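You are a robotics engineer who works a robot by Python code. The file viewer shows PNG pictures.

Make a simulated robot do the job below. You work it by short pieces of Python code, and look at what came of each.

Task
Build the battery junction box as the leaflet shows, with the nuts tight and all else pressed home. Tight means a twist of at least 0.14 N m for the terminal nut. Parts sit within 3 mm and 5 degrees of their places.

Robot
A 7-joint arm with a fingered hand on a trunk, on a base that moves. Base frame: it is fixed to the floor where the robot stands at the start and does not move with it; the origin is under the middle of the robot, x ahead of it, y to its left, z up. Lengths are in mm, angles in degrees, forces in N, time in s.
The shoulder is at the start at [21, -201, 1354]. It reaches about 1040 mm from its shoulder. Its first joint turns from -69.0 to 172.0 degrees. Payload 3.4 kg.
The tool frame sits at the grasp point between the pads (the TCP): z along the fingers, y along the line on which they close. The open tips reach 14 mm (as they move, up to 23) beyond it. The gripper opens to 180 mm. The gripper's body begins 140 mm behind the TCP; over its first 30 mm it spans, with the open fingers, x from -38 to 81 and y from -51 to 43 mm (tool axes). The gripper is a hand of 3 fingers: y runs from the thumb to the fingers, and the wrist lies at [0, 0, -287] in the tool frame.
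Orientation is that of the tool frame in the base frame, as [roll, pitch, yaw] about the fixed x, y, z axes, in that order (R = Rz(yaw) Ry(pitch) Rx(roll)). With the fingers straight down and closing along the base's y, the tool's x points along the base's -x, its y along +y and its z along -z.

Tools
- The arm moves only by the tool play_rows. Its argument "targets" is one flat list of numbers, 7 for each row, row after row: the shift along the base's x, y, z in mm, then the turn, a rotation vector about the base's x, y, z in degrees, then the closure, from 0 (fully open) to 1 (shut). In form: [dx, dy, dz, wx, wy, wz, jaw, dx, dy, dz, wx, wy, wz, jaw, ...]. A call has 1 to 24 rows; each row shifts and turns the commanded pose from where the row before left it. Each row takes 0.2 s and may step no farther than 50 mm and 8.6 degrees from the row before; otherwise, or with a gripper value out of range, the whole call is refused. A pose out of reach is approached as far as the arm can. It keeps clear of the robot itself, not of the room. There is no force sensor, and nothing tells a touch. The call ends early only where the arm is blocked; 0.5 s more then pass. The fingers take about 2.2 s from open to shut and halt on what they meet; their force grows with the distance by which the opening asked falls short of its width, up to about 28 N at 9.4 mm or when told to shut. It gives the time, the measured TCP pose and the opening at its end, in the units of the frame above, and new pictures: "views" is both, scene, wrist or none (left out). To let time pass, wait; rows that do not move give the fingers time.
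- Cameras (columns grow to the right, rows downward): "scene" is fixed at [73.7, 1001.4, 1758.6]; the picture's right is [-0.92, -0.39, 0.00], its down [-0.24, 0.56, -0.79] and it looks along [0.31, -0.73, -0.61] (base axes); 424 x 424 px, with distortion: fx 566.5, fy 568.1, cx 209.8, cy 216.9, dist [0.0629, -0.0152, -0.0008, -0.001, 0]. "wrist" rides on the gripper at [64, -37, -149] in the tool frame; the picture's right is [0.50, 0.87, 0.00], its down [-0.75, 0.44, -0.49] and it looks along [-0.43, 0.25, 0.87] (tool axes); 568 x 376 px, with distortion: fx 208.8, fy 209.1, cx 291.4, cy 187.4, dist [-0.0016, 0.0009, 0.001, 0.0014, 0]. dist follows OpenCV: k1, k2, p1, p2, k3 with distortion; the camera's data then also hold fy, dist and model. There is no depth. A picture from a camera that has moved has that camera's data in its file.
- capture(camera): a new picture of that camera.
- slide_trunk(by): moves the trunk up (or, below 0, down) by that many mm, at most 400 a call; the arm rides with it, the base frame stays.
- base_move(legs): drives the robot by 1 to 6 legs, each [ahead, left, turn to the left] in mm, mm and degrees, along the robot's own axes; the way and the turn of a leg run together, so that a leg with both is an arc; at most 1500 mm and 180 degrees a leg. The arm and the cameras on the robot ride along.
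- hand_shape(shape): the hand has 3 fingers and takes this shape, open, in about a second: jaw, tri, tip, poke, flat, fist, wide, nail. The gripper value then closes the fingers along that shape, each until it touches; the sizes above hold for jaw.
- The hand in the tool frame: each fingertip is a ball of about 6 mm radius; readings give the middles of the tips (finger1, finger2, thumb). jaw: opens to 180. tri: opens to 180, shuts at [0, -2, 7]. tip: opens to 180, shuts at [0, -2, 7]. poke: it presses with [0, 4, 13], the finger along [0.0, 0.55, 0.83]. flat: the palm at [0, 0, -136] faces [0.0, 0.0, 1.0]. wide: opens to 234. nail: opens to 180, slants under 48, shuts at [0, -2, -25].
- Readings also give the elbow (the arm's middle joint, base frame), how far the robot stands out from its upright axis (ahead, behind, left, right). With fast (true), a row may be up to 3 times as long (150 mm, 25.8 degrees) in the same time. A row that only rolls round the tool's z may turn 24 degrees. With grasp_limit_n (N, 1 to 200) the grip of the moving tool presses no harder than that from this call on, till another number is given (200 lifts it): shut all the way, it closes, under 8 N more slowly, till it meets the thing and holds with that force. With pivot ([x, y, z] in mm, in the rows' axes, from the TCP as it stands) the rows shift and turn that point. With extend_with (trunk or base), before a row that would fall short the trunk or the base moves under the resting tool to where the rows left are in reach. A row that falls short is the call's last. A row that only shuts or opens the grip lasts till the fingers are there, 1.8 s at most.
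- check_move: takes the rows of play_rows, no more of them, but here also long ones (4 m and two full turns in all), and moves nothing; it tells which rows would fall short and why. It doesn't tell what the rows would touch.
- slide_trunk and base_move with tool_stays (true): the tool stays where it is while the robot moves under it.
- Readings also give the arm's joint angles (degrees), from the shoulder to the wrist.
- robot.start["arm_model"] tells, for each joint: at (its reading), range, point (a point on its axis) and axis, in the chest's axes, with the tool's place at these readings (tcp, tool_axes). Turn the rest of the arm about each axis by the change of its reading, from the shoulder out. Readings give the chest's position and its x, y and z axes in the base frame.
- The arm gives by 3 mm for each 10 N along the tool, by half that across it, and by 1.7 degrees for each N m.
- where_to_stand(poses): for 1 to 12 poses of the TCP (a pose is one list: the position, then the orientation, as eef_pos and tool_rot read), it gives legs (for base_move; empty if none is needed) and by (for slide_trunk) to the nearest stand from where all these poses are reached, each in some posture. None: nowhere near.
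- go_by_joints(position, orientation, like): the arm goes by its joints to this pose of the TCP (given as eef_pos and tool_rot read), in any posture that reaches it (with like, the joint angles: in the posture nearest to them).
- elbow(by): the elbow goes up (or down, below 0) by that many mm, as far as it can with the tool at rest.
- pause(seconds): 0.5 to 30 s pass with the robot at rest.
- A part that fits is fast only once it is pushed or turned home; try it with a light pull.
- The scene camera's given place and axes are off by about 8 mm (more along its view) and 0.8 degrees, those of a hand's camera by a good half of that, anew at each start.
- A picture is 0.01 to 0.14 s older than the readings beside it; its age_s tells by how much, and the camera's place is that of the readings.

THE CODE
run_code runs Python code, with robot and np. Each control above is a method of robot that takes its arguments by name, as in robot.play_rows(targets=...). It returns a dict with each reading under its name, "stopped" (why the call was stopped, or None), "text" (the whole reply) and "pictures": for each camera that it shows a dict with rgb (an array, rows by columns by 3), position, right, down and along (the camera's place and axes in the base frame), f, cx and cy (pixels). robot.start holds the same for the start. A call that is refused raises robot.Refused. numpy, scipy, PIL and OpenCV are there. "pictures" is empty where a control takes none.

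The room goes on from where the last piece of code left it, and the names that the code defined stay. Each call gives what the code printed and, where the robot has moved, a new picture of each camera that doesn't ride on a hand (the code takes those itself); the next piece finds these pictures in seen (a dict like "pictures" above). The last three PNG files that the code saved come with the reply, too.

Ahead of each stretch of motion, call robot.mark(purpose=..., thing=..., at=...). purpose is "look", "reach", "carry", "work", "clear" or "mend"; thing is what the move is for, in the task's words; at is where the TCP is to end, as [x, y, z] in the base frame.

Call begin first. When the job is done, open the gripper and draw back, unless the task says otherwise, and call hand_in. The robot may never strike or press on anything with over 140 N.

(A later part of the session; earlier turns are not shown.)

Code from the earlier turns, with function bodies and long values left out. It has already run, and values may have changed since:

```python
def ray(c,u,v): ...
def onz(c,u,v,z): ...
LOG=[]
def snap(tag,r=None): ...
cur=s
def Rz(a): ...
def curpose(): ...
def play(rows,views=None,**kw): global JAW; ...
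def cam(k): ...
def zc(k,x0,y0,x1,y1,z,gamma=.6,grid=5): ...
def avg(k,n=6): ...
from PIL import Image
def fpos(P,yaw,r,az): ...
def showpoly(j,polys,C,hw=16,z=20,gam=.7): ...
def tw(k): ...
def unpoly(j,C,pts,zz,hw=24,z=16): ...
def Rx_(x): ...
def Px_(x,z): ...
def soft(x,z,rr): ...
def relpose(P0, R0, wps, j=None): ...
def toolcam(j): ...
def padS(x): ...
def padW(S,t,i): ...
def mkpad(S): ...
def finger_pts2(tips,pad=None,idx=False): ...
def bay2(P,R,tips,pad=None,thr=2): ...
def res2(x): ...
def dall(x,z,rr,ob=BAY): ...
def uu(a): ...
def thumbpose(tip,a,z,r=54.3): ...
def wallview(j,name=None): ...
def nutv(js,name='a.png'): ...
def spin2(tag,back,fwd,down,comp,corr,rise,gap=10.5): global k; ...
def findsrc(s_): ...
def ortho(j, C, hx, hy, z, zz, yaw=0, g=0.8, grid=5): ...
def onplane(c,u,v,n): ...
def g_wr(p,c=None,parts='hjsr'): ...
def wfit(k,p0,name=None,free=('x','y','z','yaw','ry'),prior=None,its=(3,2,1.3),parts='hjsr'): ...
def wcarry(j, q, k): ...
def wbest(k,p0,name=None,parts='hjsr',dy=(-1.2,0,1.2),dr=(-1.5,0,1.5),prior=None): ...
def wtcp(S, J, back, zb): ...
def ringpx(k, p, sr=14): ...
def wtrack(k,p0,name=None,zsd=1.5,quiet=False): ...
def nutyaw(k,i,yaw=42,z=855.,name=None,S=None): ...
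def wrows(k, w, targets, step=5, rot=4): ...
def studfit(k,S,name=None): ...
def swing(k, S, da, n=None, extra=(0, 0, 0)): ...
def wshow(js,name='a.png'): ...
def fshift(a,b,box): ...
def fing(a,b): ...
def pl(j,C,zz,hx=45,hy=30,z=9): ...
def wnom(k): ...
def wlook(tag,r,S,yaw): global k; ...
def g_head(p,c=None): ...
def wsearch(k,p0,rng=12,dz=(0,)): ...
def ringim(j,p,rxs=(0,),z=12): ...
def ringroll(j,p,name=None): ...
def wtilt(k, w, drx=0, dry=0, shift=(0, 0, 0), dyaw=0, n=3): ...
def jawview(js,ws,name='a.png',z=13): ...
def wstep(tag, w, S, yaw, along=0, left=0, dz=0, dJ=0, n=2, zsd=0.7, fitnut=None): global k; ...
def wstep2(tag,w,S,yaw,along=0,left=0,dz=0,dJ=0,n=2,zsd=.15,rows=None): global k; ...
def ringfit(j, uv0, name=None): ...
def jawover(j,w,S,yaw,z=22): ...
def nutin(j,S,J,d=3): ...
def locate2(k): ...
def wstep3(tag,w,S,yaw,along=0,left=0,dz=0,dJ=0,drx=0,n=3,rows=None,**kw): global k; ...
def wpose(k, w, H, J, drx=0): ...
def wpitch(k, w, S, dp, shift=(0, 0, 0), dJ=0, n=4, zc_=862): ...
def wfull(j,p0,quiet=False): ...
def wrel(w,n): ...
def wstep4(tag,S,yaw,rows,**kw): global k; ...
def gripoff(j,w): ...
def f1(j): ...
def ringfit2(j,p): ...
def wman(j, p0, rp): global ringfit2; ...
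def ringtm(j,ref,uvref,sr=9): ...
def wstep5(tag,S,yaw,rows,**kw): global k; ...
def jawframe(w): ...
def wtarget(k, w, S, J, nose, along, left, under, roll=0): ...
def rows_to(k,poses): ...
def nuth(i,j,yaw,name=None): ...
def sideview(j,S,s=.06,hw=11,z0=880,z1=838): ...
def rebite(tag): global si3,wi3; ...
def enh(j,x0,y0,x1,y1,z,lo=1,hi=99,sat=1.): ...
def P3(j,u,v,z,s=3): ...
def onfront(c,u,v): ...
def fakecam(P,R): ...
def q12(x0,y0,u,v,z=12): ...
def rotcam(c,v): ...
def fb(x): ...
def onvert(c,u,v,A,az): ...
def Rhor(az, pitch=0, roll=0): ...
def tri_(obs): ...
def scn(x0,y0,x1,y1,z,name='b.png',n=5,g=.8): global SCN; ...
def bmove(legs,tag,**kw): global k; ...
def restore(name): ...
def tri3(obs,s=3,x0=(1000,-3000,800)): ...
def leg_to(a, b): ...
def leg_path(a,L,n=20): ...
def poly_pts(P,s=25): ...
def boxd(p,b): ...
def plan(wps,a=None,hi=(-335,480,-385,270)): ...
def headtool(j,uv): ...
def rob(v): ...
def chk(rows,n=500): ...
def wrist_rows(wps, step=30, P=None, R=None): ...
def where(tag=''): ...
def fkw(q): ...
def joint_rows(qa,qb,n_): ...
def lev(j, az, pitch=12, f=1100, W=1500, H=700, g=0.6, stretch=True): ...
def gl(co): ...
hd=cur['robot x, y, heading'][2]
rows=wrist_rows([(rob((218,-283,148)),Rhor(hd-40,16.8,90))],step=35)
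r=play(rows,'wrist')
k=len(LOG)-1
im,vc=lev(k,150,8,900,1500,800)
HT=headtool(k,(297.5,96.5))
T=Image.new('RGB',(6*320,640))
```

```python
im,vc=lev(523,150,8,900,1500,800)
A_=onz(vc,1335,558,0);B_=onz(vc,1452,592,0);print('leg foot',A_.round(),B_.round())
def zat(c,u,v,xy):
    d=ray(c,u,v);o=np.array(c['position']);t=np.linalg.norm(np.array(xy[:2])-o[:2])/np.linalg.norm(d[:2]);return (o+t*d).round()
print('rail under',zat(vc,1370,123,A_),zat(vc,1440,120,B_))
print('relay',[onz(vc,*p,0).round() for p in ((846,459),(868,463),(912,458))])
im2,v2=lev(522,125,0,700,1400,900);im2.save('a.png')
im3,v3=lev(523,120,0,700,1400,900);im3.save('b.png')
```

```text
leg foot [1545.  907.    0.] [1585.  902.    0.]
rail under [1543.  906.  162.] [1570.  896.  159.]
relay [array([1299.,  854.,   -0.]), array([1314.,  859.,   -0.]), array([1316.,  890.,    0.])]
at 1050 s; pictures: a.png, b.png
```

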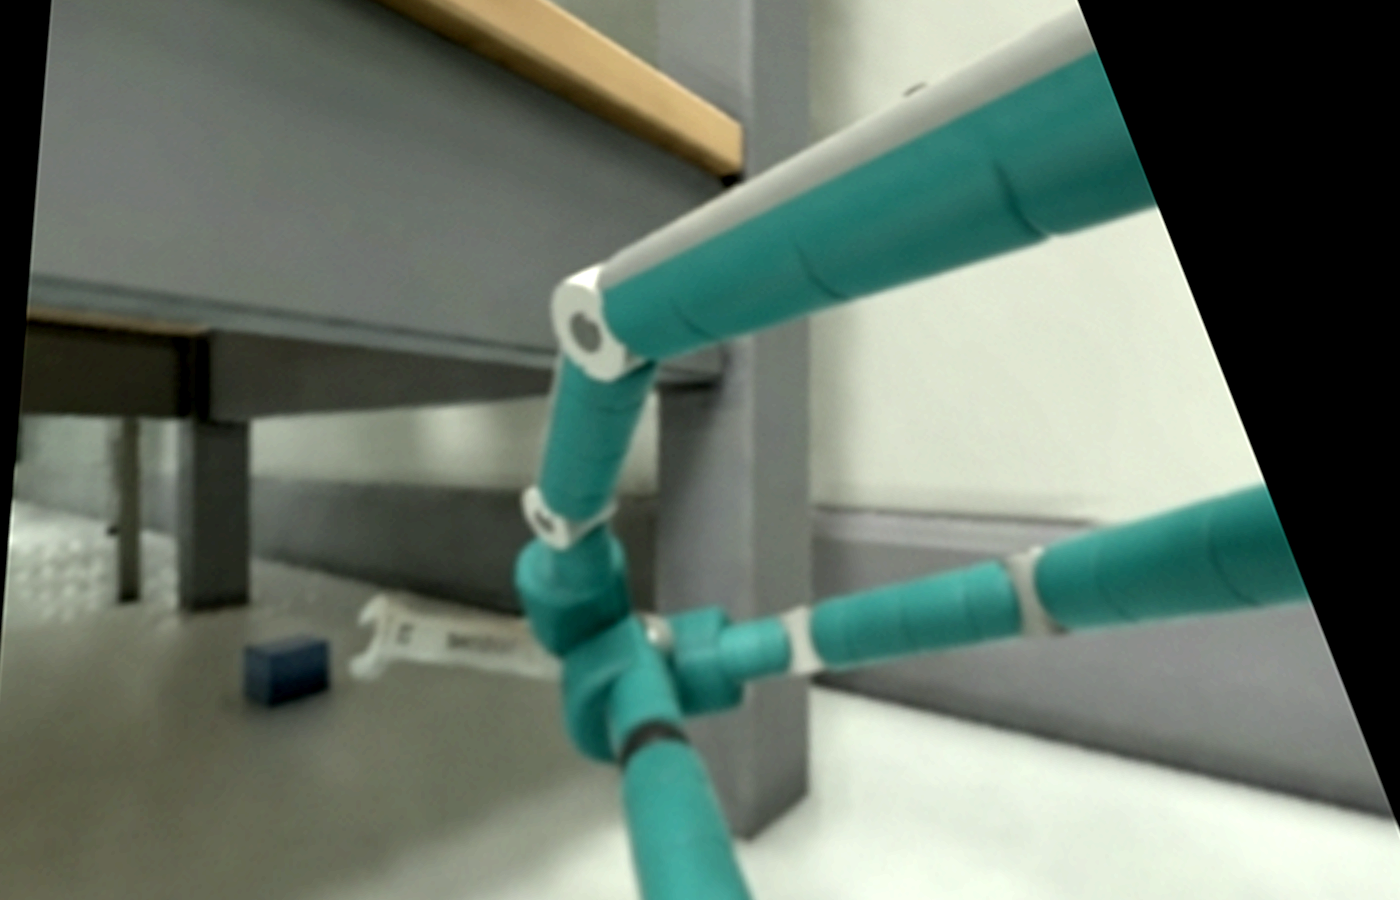

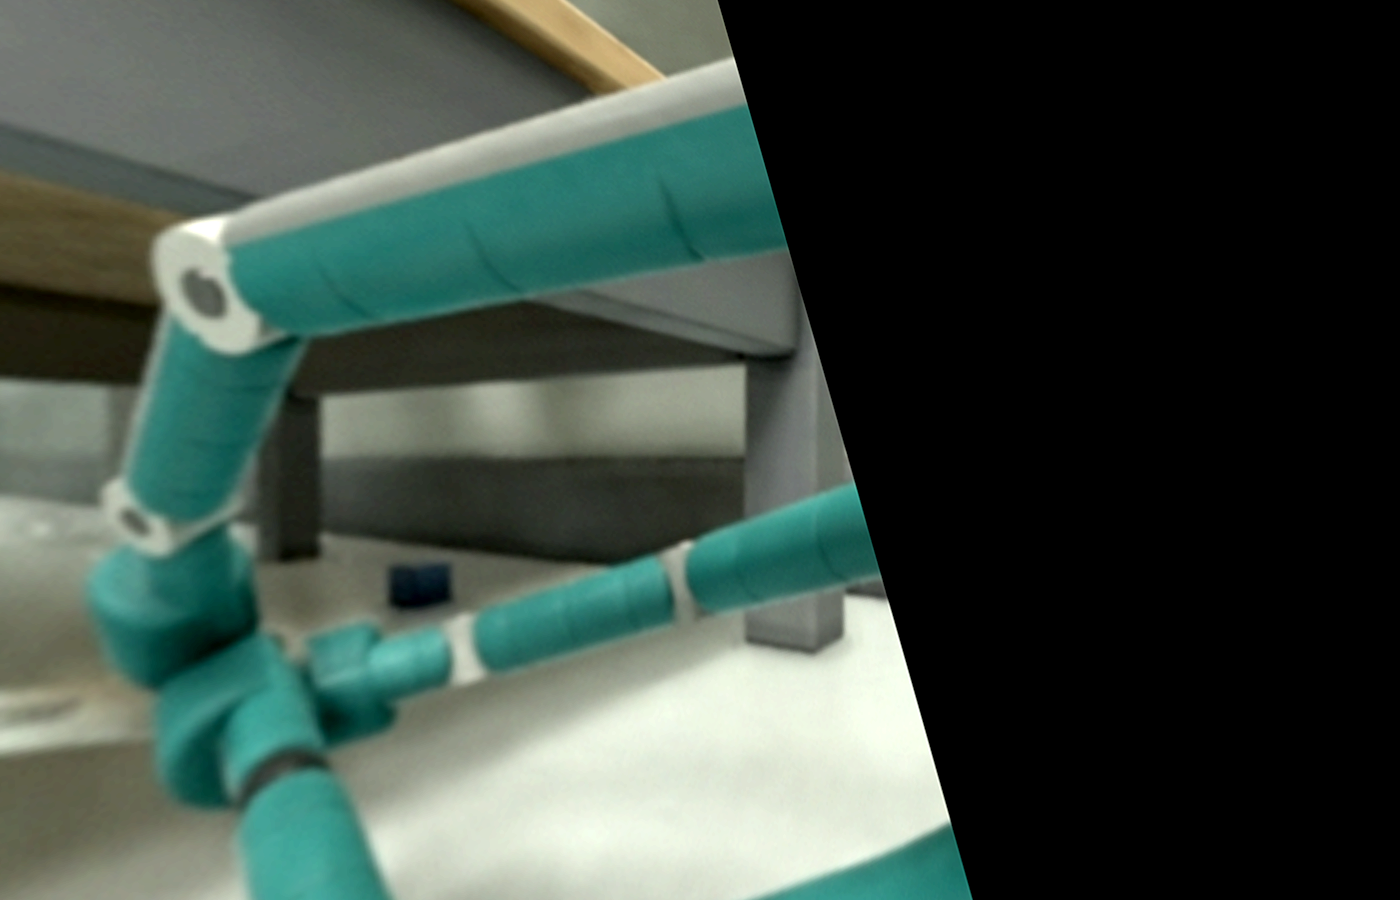

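```python
robot.mark(purpose='mend',thing='blue relay',at=[1495,855,59])
hd=cur['robot x, y, heading'][2]
rows=wrist_rows([(rob((210,-280,145)),Rhor(hd-62.5,17.3,90))],step=35)
if chk(rows,100):
    r=play(rows,'wrist',grasp_limit_n=18);snap('aimed',r);k=len(LOG)-1;avg(k,3);where()
    zc(k,0,0,568,376,3,.7,0).save('a.png');enh(k,260,75,340,215,6).save('b.png')
def handpts():
    P,R=curpose();pts={'head':(P+R@HT,15),'shank':(P+R@HT*.6,7),'tcp':(P,16)}
    for nm,az in (('f1',30),('f2',150),('th',-90)):
        pts[nm]=(P+R@np.r_[uu(az)*54,-61],10);pts[nm+'b']=(P+R@np.r_[uu(az)*42,-115],12)
    pts['palm']=(P-R[:,2]*160,43);pts['cam']=(P+R@[64,-37,-149],25);pts['wrist']=(P-R[:,2]*287,42);return pts
def basefor(hxy,h):
    a=np.array(cur['robot x, y, heading']);v=Rz(h-a[2])[:2,:2]@(handpts()['head'][0][:2]-a[:2]);return [*(np.array(hxy)-v),h]
def sweepchk(b,rxy=None):
    a=np.array(cur['robot x, y, heading']);b=np.array(b,float);b[2]=a[2]+(b[2]-a[2]+180)%360-180;L=leg_to(a,b);m={};hp=handpts()
    for p in leg_path(a,L):
        for nm,(q_,r_) in hp.items():
            w=p[:2]+Rz(p[2]-a[2])[:2,:2]@(q_[:2]-a[:2])
            m['leg-'+nm]=min(m.get('leg-'+nm,1e9),boxd(w[None],(1543,1590,899,945))-r_)
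            if rxy is not None and nm in('head','shank'): m['relay-'+nm]=min(m.get('relay-'+nm,1e9),boxd(w[None],(rxy[0]-15,rxy[0]+15,rxy[1]-16,rxy[1]+16))-r_)
    print(np.round(b),np.round(L),[(n_,int(v)) for n_,v in sorted(m.items(),key=lambda t:t[1])[:5]]);return L
```

```text
4 every row is in reach
fingertips at the last pose, as now bent (base frame): [[1610.0, 727.0, 65.0],
t 1051.2 pos [1617.5, 726.3, 60.9] rot [109.5, -28.4, -122.8] gap 0.5 stop None q [20.6, 5.5, -1.3, 41.4, 77.3, 59.2, 2.7]
   tips [[4.5, 4.3, 6.7], [-8.2, -3.6, 8.1], [-0.4, 3.0, 3.1]]
pic 524 aimed [1719.5  602.3  105. ]
 wrist [1870.  618.  145.] TCP [1618.  726.   61.] head [1469.  751.   27.] shoulder [1943.  567.  885.] dist 745 elbow [1961.8, 637.8, 503.9] pitch 17.1
at 1051 s; pictures: scene, a.png, b.png
```

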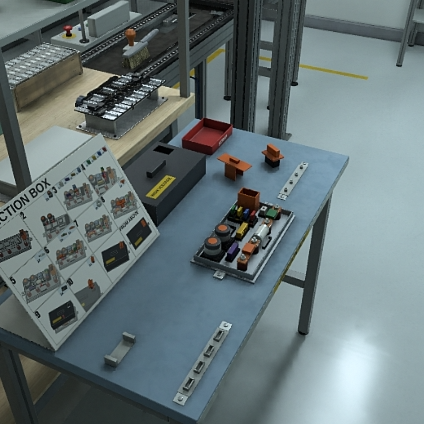

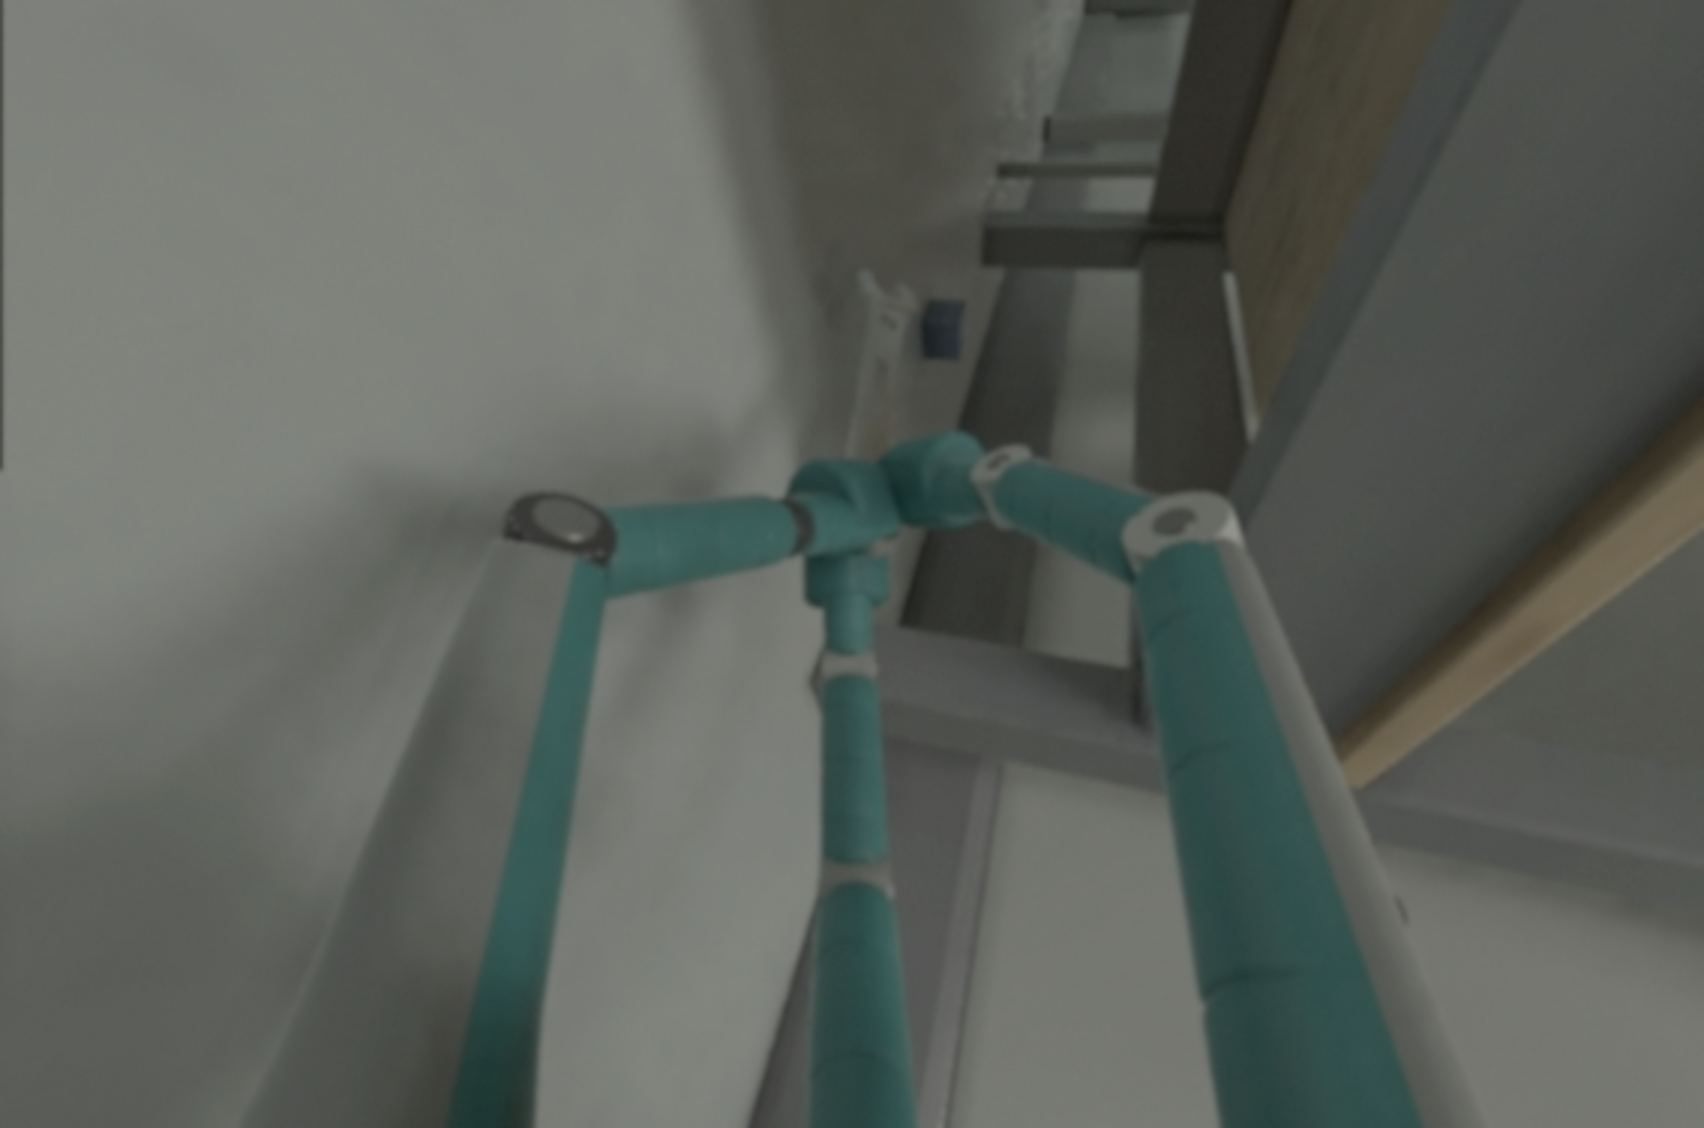

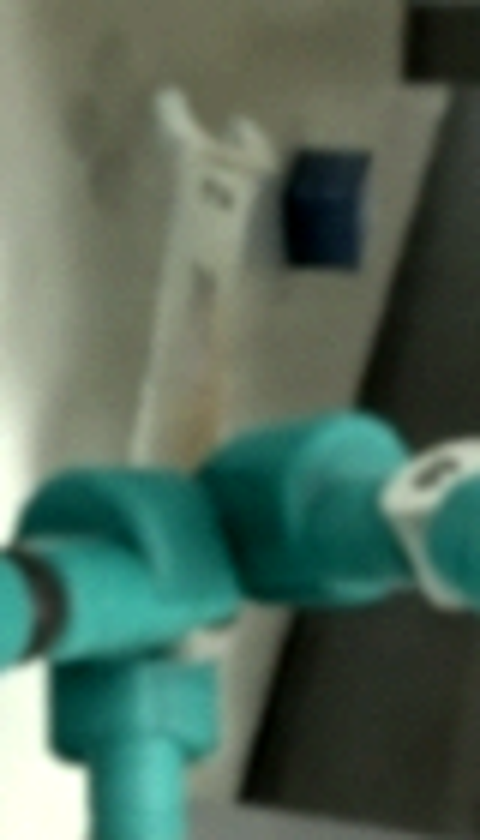

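```python
HT=headtool(k,(295.3,96.8));where();RXY=onz(cam(k),314,109.5,14)[:2];print(RXY)
RXY=np.array([1302,875.])
b=basefor((1362,903),209);L=sweepchk(b,RXY);legs=plan([b])
robot.mark(purpose='mend',thing='blue relay',at=[1508,862,60])
r=bmove([L],'before relay');where()
im,vc=lev(k,150,15,900,1500,800);im.save('b.png')
```

```text
head in tool [ 34.5 -11.2 149.7] fwd 149.7, camera side 35.5, off 7.5
 wrist [1870.  618.  145.] TCP [1618.  726.   61.] head [1470.  751.   24.] shoulder [1943.  567.  885.] dist 745 elbow [1961.8, 637.8, 503.9] pitch 17.1
[1311.8  870. ]
[2050.  556. -151.] [ 118. -109.  -10.] [('leg-f2', 23), ('relay-head', 31), ('leg-tcp', 45), ('leg-f2b', 65), ('leg-f1', 85)]
[ 118. -109.  -10.] -> [2050.   555.8 -151. ] [('^wall2', 0), ('bin', 77), ('bench', 90)]
t 1052.8 pos [1503.3, 850.8, 62.2] rot [109.3, -28.4, -132.9] gap 0.5 stop None q [20.2, 5.4, -1.1, 42.4, 77.4, 59.2, 2.1]
   tips [[4.5, 4.3, 6.7], [-8.2, -3.6, 8.1], [-0.4, 3.0, 3.1]]
[2053.6, 558.1, -150.8] [564.0, 282.0, 258.0, 540.0] []
pic 525 before relay [1581.6  710.6  106.4]
 wrist [1732.  699.  146.] TCP [1503.  851.   62.] head [1362.  901.   26.] shoulder [1795.  639.  884.] dist 743 elbow [1832.3, 707.1, 504.1] pitch 16.9
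at 1053 s; pictures: scene, a.png, b.png
```

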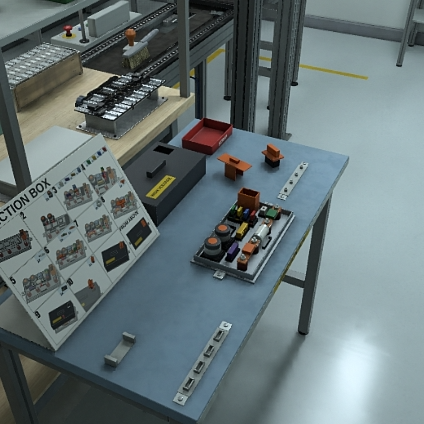

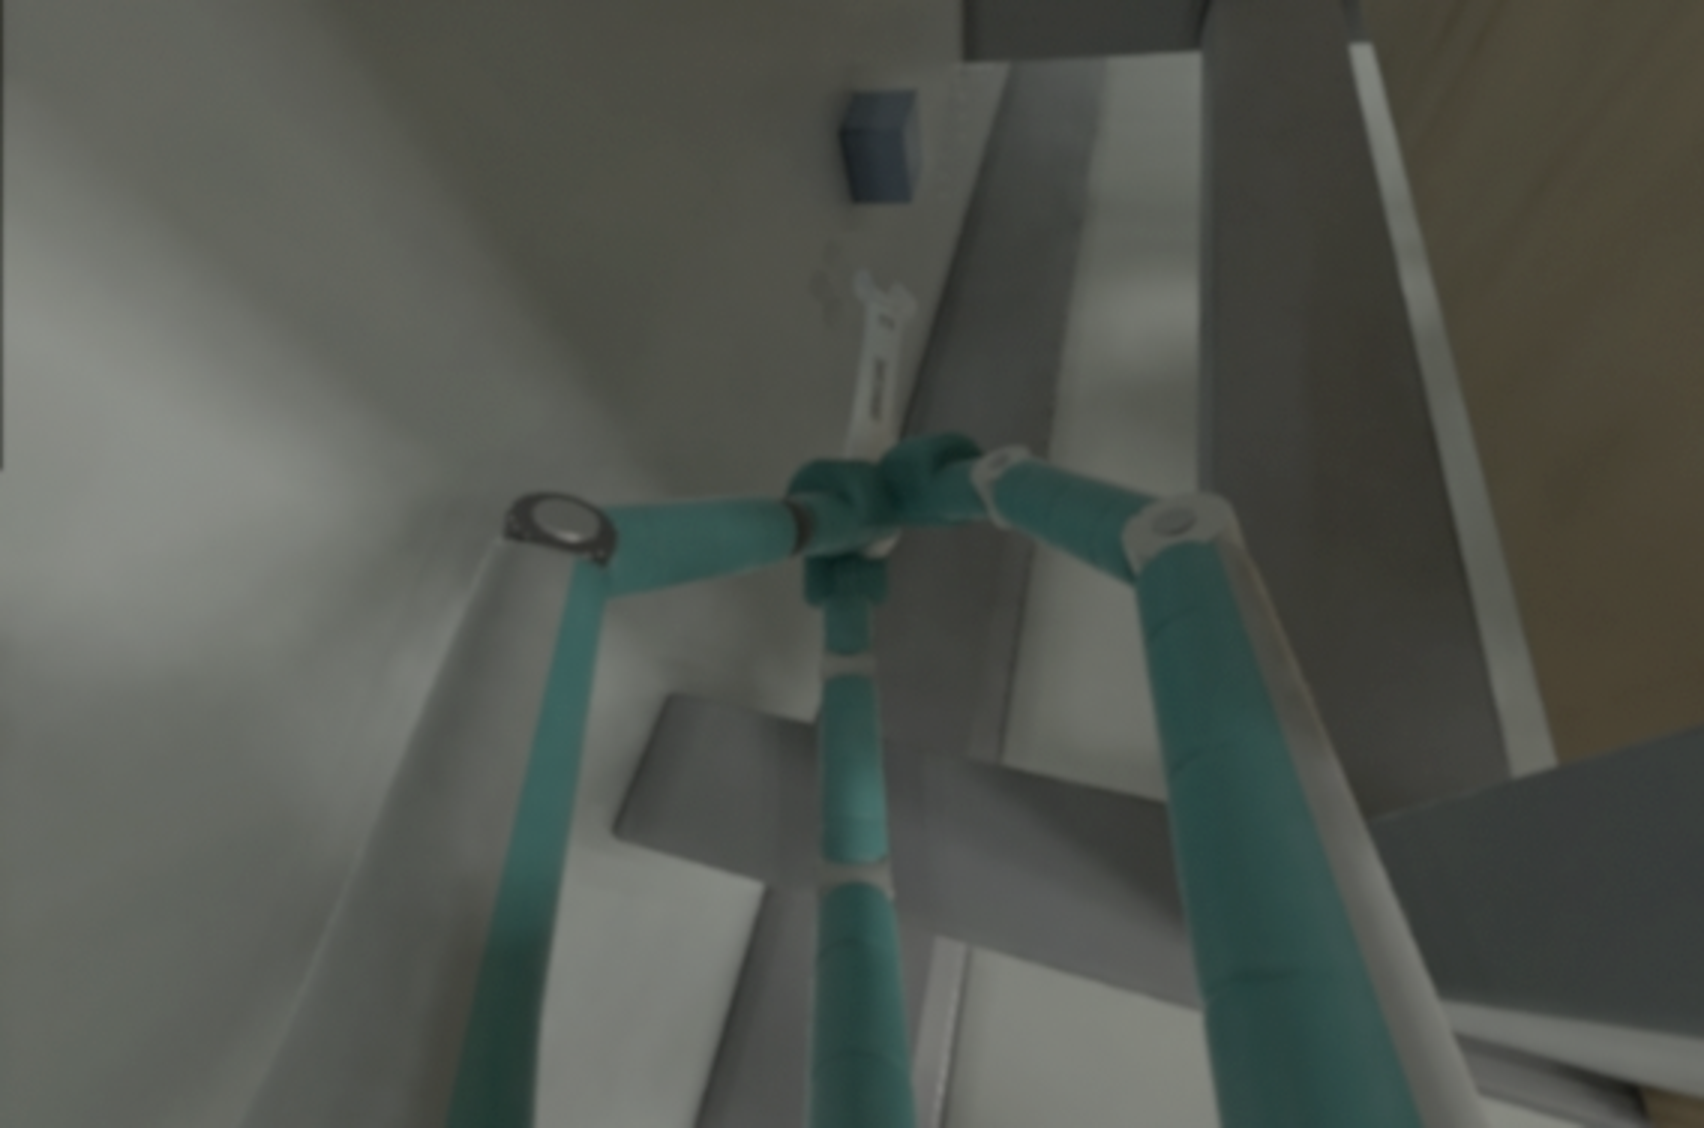

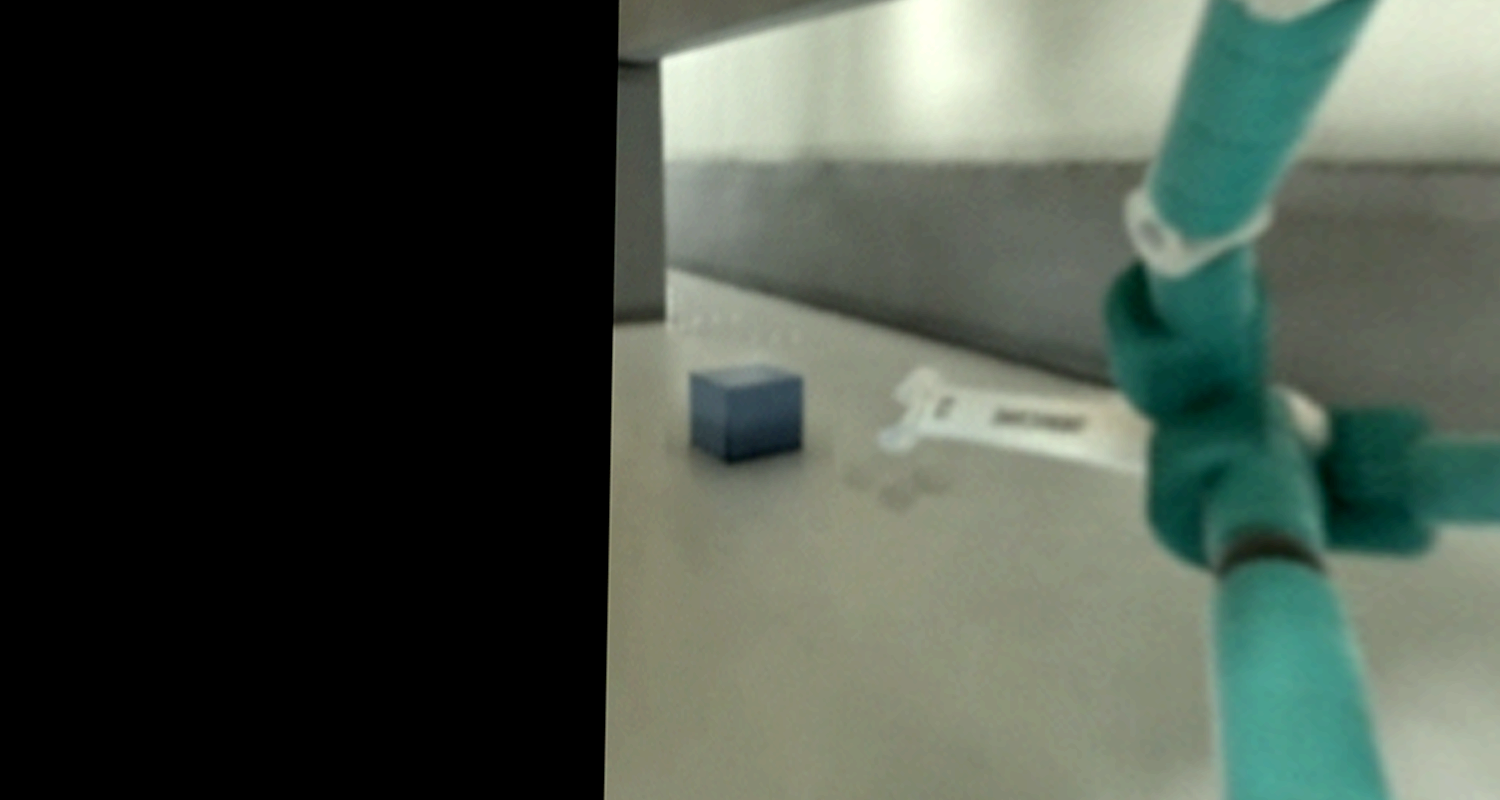

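```python
print('relay',[onz(vc,*p,0).round() for p in ((690,444),(727,463),(802,450))],zat(vc,727,389,onz(vc,727,463,0)))
HT=headtool(k,(295,97));where()
print('leg',onz(cam(k),670/3,695/3,0).round(),onz(cam(k),612/3,833/3,0).round())
print('prong shadow',onz(vc,895,493,0).round(), 'prong',zat(vc,893,450,onz(vc,895,493,0)))
enh(k,265,20,325,120,10).save('a.png')
```

```text
relay [array([1287.,  860.,    0.]), array([1313.,  862.,    0.]), array([1314.,  893.,    0.])] [1313.  862.   27.]
head in tool [ 34.4 -11.2 149.8] fwd 149.8, camera side 35.4, off 7.5
 wrist [1732.  699.  146.] TCP [1503.  851.   62.] head [1362.  901.   26.] shoulder [1795.  639.  884.] dist 743 elbow [1832.3, 707.1, 504.1] pitch 16.9
leg [1549.  901.    0.] [1591.  899.    0.]
prong shadow [1367.  895.    0.] prong [1366.  894.   15.]
at 1053 s; pictures: a.png
```

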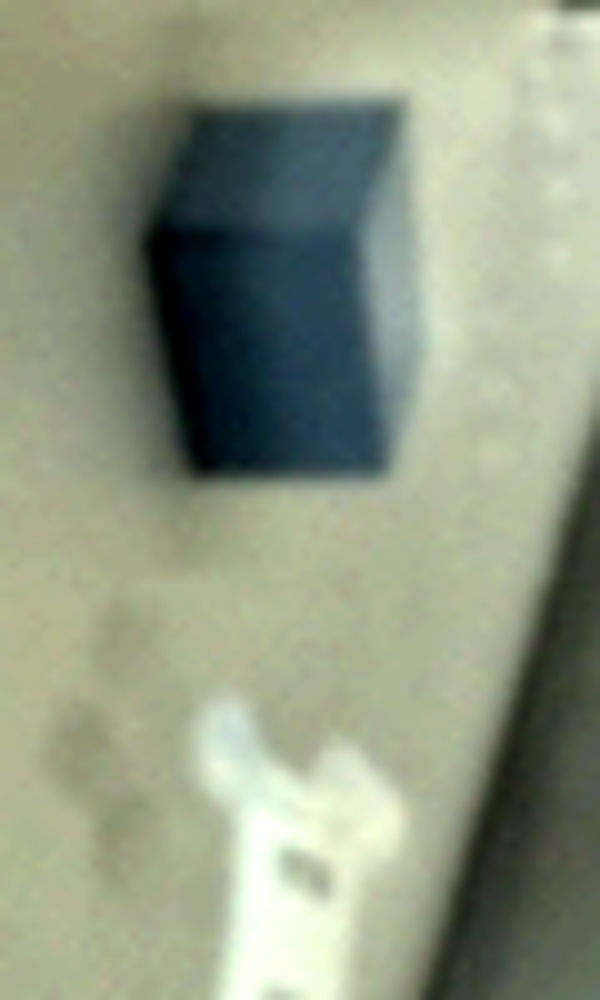

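```python
RXY=np.array([1300,877.])
b=basefor((1305,923),209);L=sweepchk(b,RXY);legs=plan([b])
robot.mark(purpose='mend',thing='blue relay',at=[1446,873,62])
r=bmove([L],'beside relay');where()
im,vc=lev(k,150,15,900,1500,800);im.save('b.png')
```

```text
[1995.  577. -151.] [ 42. -45.  -0.] [('relay-head', 9), ('leg-f2', 10), ('relay-shank', 40), ('leg-f2b', 41), ('leg-tcp', 46)]
[ 42. -45.  -0.] -> [1995.   577.3 -151. ] [('^wall2', 0), ('bench', 35), ('wall', 121)]
t 1054.0 pos [1447.5, 871.6, 61.8] rot [109.3, -28.3, -133.2] gap 0.5 stop None q [20.2, 5.4, -1.1, 42.2, 77.4, 59.2, 2.2]
   tips [[4.5, 4.3, 6.7], [-9.0, -2.3, 5.4], [-0.4, 3.0, 3.1]]
[1995.6, 577.3, -151.4] [564.0, 284.0, 266.0, 540.0] []
pic 526 beside relay [1523.8  730.6  106.8]
 wrist [1676.  719.  145.] TCP [1448.  872.   62.] head [1307.  923.   25.] shoulder [1737.  657.  884.] dist 743 elbow [1771.4, 726.5, 504.0] pitch 16.9
at 1054 s; pictures: scene, a.png, b.png
```

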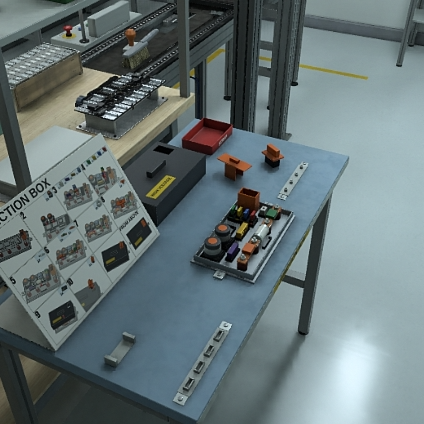

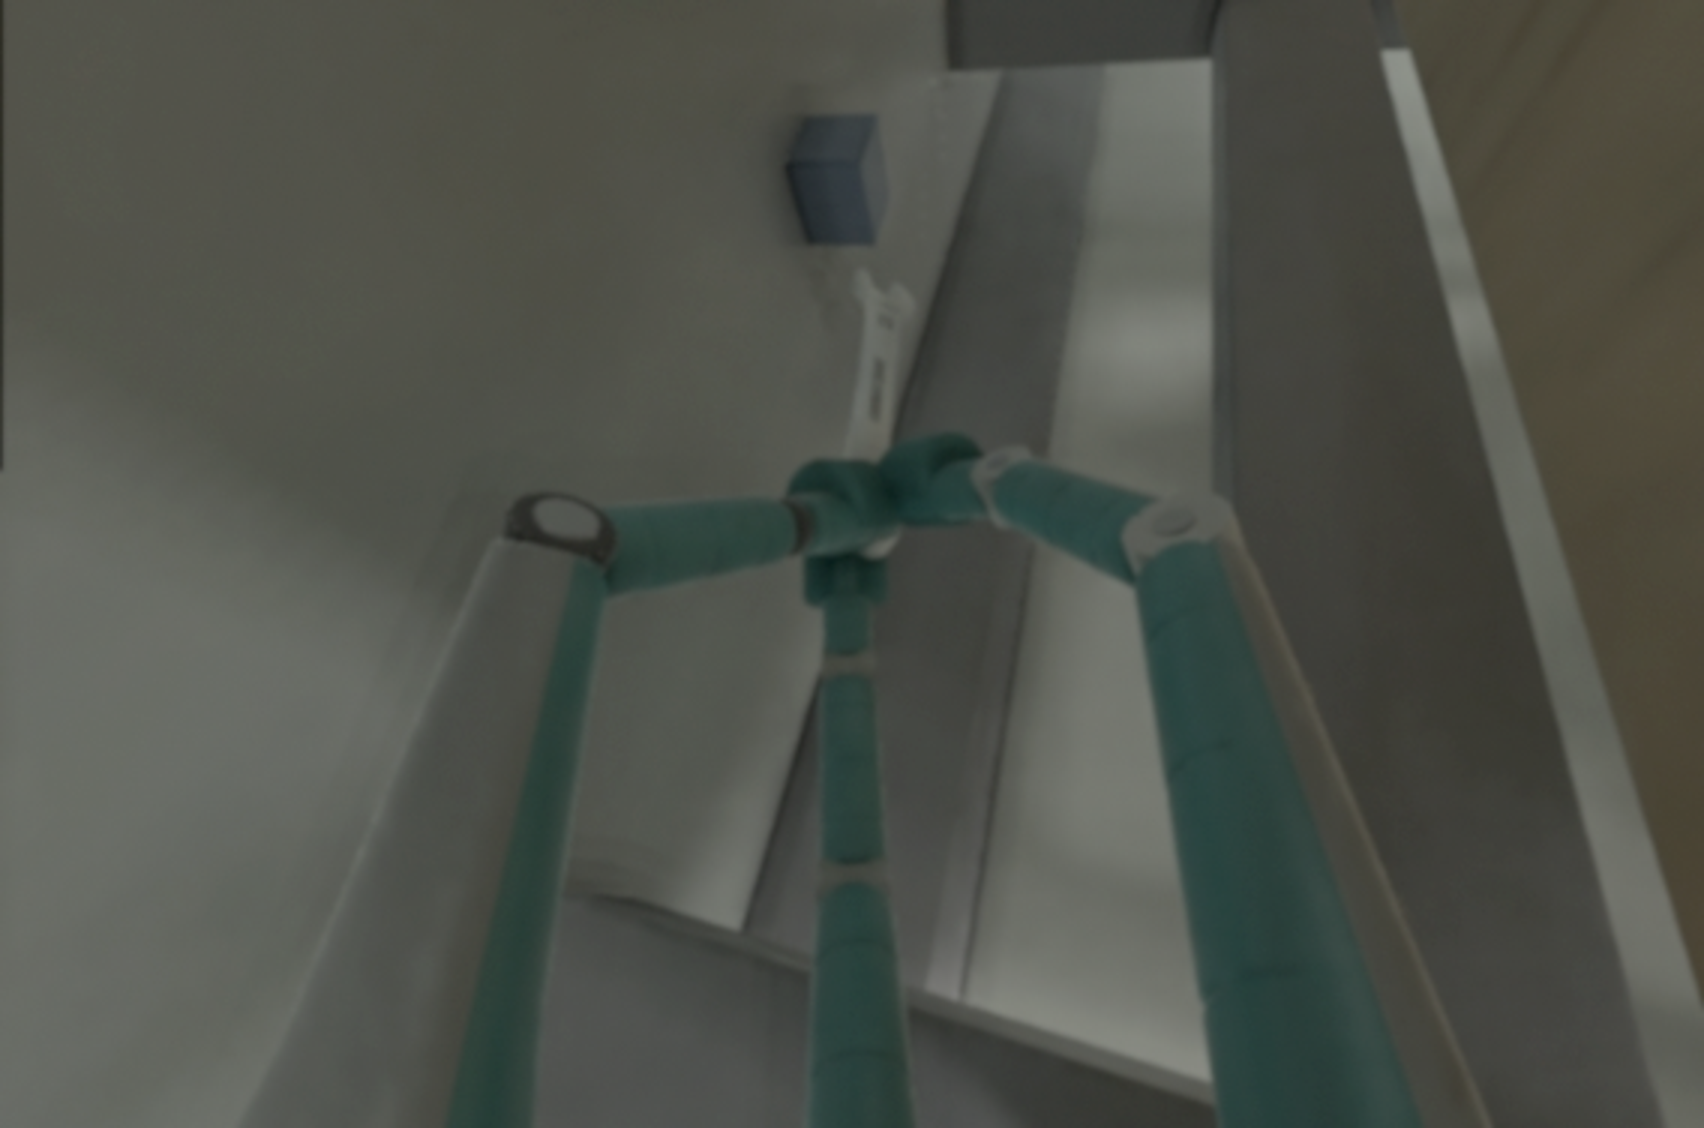

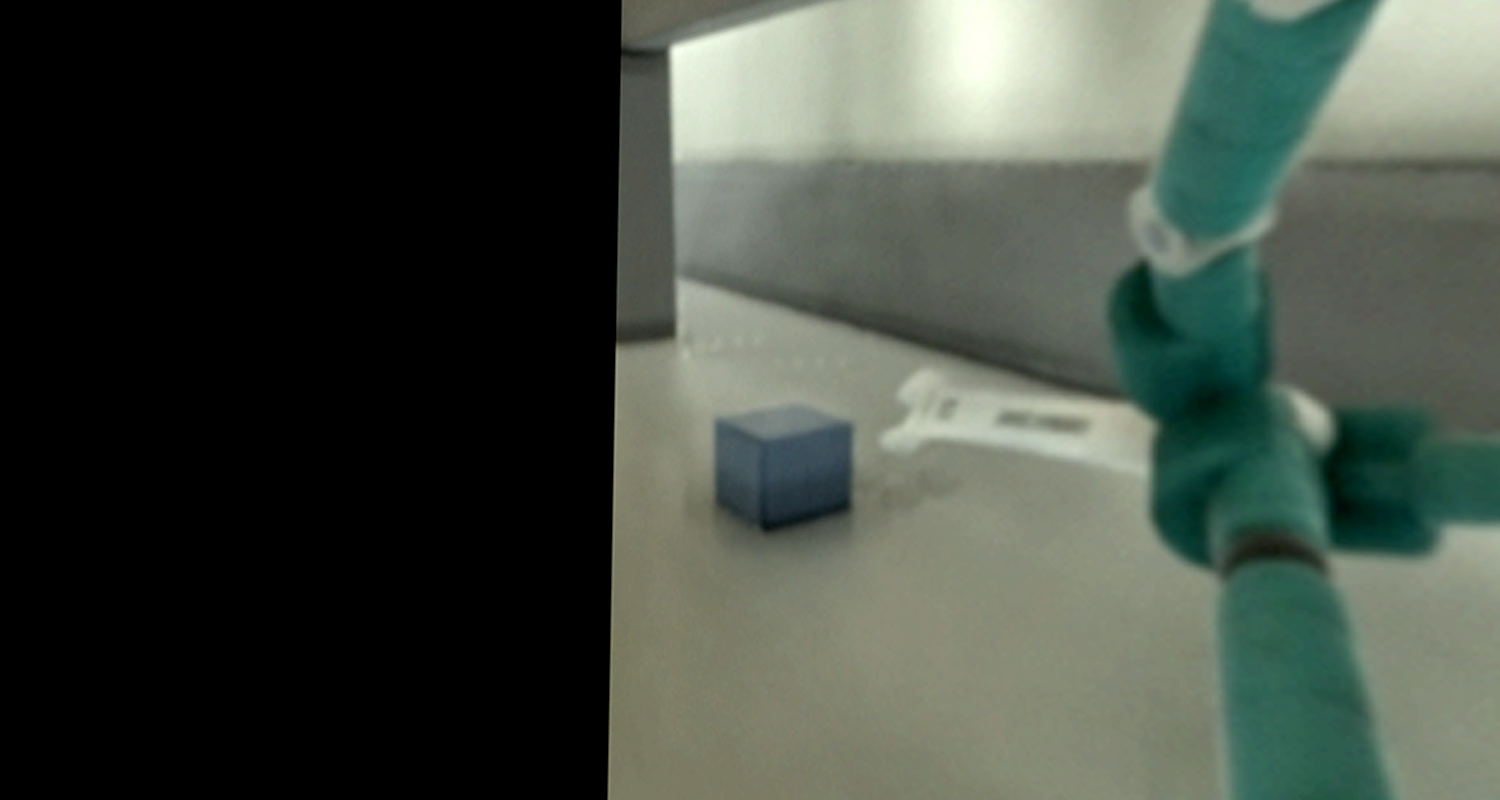

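```python
from scipy.optimize import brentq
def wfor(hxy,az,wz,hz=17):
    p=brentq(lambda p_:wz+(Rhor(az,p_,90)@(HT+[0,0,287]))[2]-hz,5,70);R=Rhor(az,p,90);v=R@(HT+[0,0,287]);W=np.r_[np.array(hxy)-v[:2],wz];print(W.round(),round(p,1));return W,R
wps=[wfor((1289,915),146.5,146.5,19),wfor((1282,895),150,146.5,17),wfor((1289,850),158,146,17)]
rows=wrist_rows(wps,step=12)
robot.mark(purpose='mend',thing='blue relay',at=[1436,830,57])
if chk(rows,200):
    r=play(rows,'wrist');snap('sweep 1',r);k=len(LOG)-1;avg(k,3);where()
    zc(k,0,0,568,376,3,.7,0).save('a.png');im,vc=lev(k,160,15,900,1500,800);im.save('b.png')
```

```text
[1657.  714.  146.] 18.0
[1661.  717.  146.] 18.2
[1689.  726.  146.] 18.2
7 every row is in reach
fingertips at the last pose, as now bent (base frame): [[1427.0, 829.0, 59.0], [1435.0, 835.0, 47.0], [1433.0, 830.0, 57.0]]
t 1056.4 pos [1435.1, 828.0, 54.6] rot [110.6, -28.6, -121.9] gap 0.4 stop None q [19.6, 8.6, -13.3, 41.3, 76.9, 59.3, 5.4]
   tips [[4.5, 4.3, 6.7], [-9.0, -2.3, 5.4], [-0.4, 3.0, 3.1]]
pic 527 sweep 1 [1538.8  706.8  101.5]
 wrist [1689.  727.  143.] TCP [1435.  828.   55.] head [1288.  849.   16.] shoulder [1737.  658.  883.] dist 745 elbow [1770.4, 740.7, 512.3] pitch 18.0
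at 1057 s; pictures: scene, a.png, b.png
```

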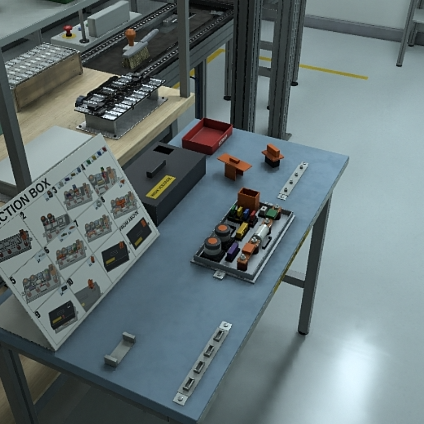

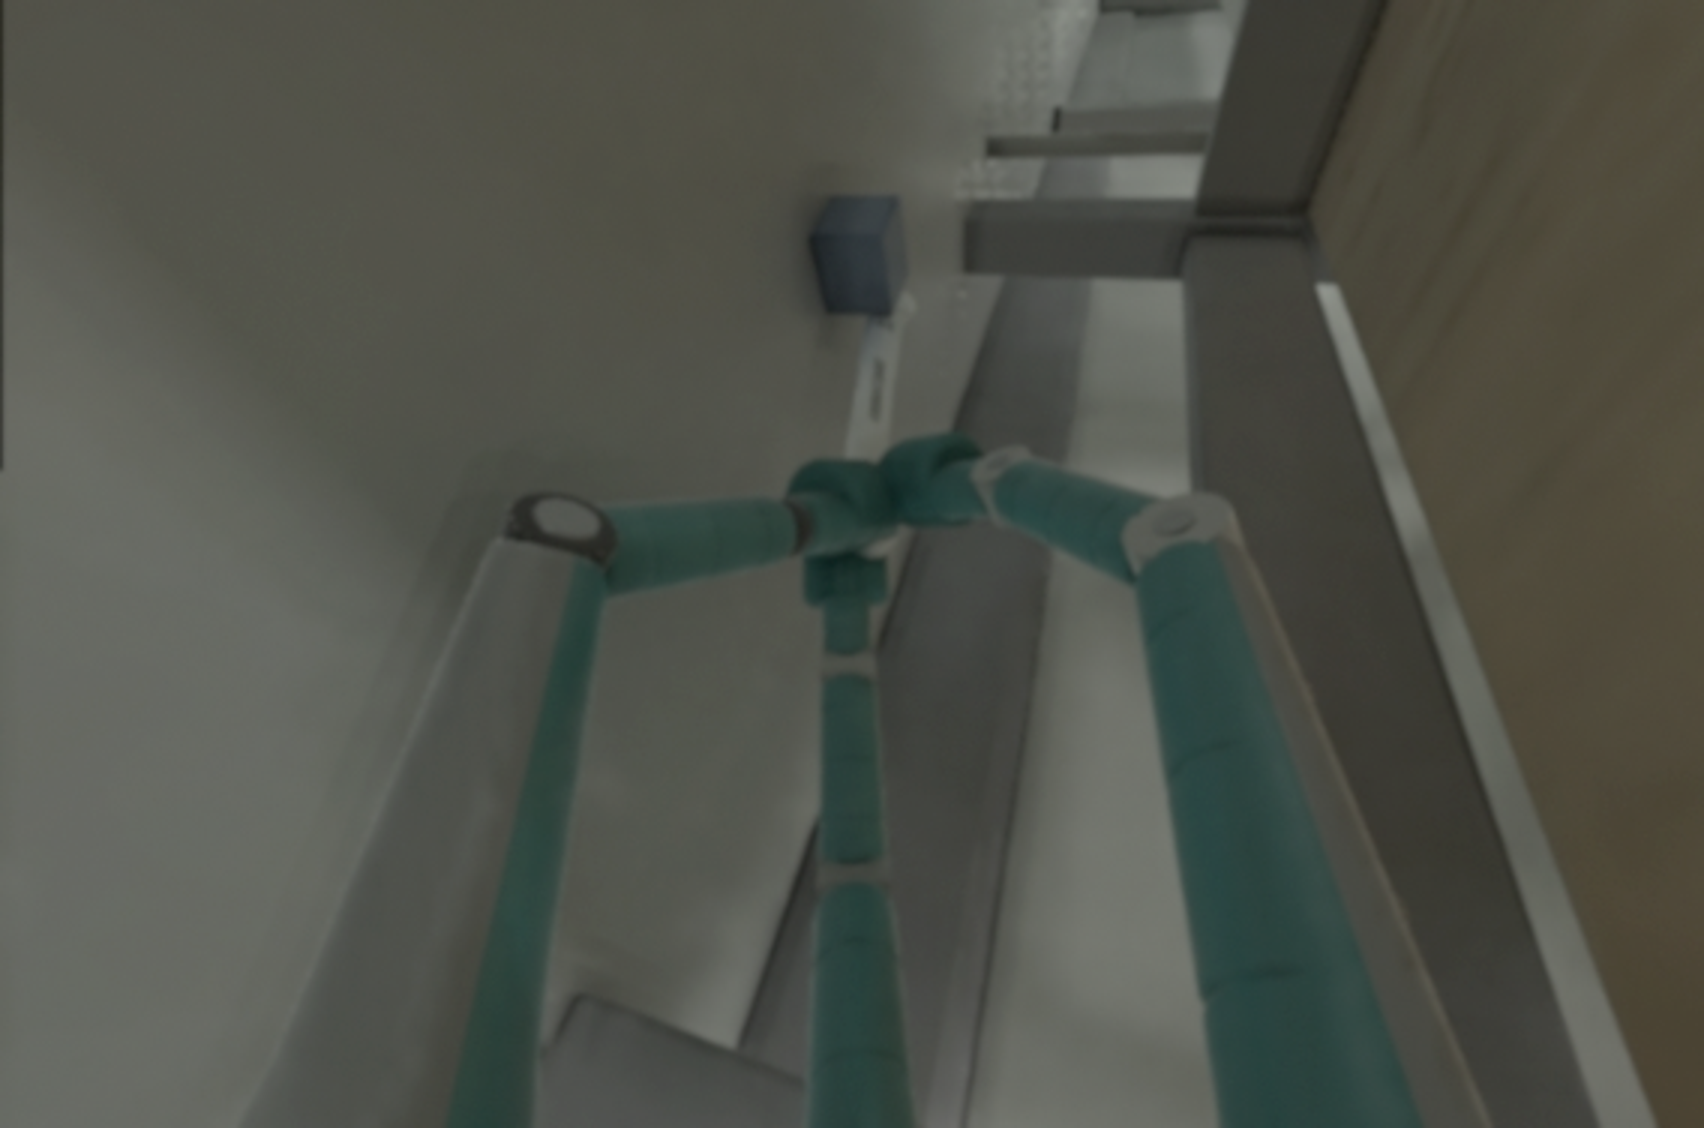

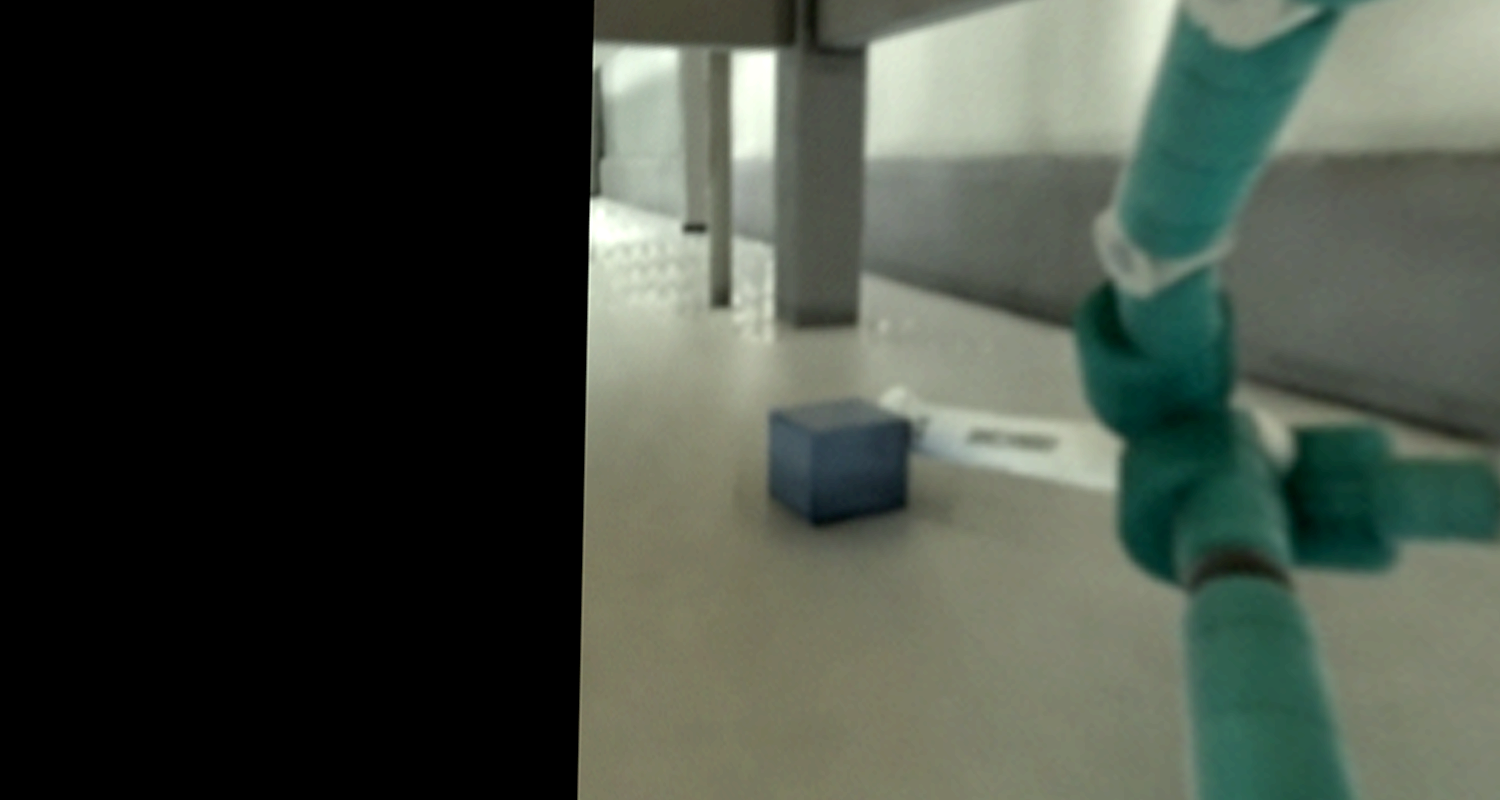

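```python
def rcorn(pts):
    c_=[onz(vc,*p,0)[:2] for p in pts];C=(c_[0]+c_[2])/2;P,R=curpose();H=P+R@HT;d=(H-P)[:2];d/=np.linalg.norm(d)
    print('relay',[q_.round().tolist() for q_ in c_],'centre',C.round(),'yaw %.0f'%np.degrees(np.arctan2(*(c_[1]-c_[0])[::-1])),'wrench az %.0f, beyond head %.0f, left %.0f'%(np.degrees(np.arctan2(d[1],d[0]))%360,(C-H[:2])@d,(C-H[:2])@[-d[1],d[0]]));return C
rcorn(((771,499),(813,524),(906,511)))
wps=[wfor((1305,790),170,147,17),wfor((1338,725),184,156,17)]
rows=wrist_rows(wps,step=12)
robot.mark(purpose='mend',thing='blue relay',at=[1482,770,60])
if chk(rows,200):
    r=play(rows,'wrist');snap('sweep 2',r);k=len(LOG)-1;avg(k,3);where()
    zc(k,0,0,568,376,3,.7,0).save('a.png');im,vc=lev(k,185,15,900,1500,800);im.save('b.png')
```

```text
relay [[1298.0, 806.0], [1320.0, 810.0], [1321.0, 840.0]] centre [1309.  823.] yaw 11 wrench az 172, beyond head -25, left 22
[1722.  752.  147.] 18.3
[1749.  789.  156.] 19.5
8 every row is in reach
fingertips at the last pose, as now bent (base frame): [[1471.0, 767.0, 65.0], [1476.0, 776.0, 53.0], [1476.0, 771.0, 63.0]]
t 1059.3 pos [1477.8, 770.9, 61.9] rot [112.8, -28.1, -97.1] gap 0.4 stop None q [12.3, 17.6, -34.3, 47.0, 70.9, 61.3, 10.9]
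   tips [[4.5, 4.3, 6.7], [-9.0, -2.3, 5.4], [-0.4, 3.0, 3.1]]
pic 528 sweep 2 [1621.7  707.2  113.3]
 wrist [1747.  790.  160.] TCP [1478.  771.   62.] head [1337.  725.   18.] shoulder [1738.  658.  884.] dist 736 elbow [1790.9, 803.3, 525.4] pitch 20.0
at 1059 s; pictures: scene, a.png, b.png
```

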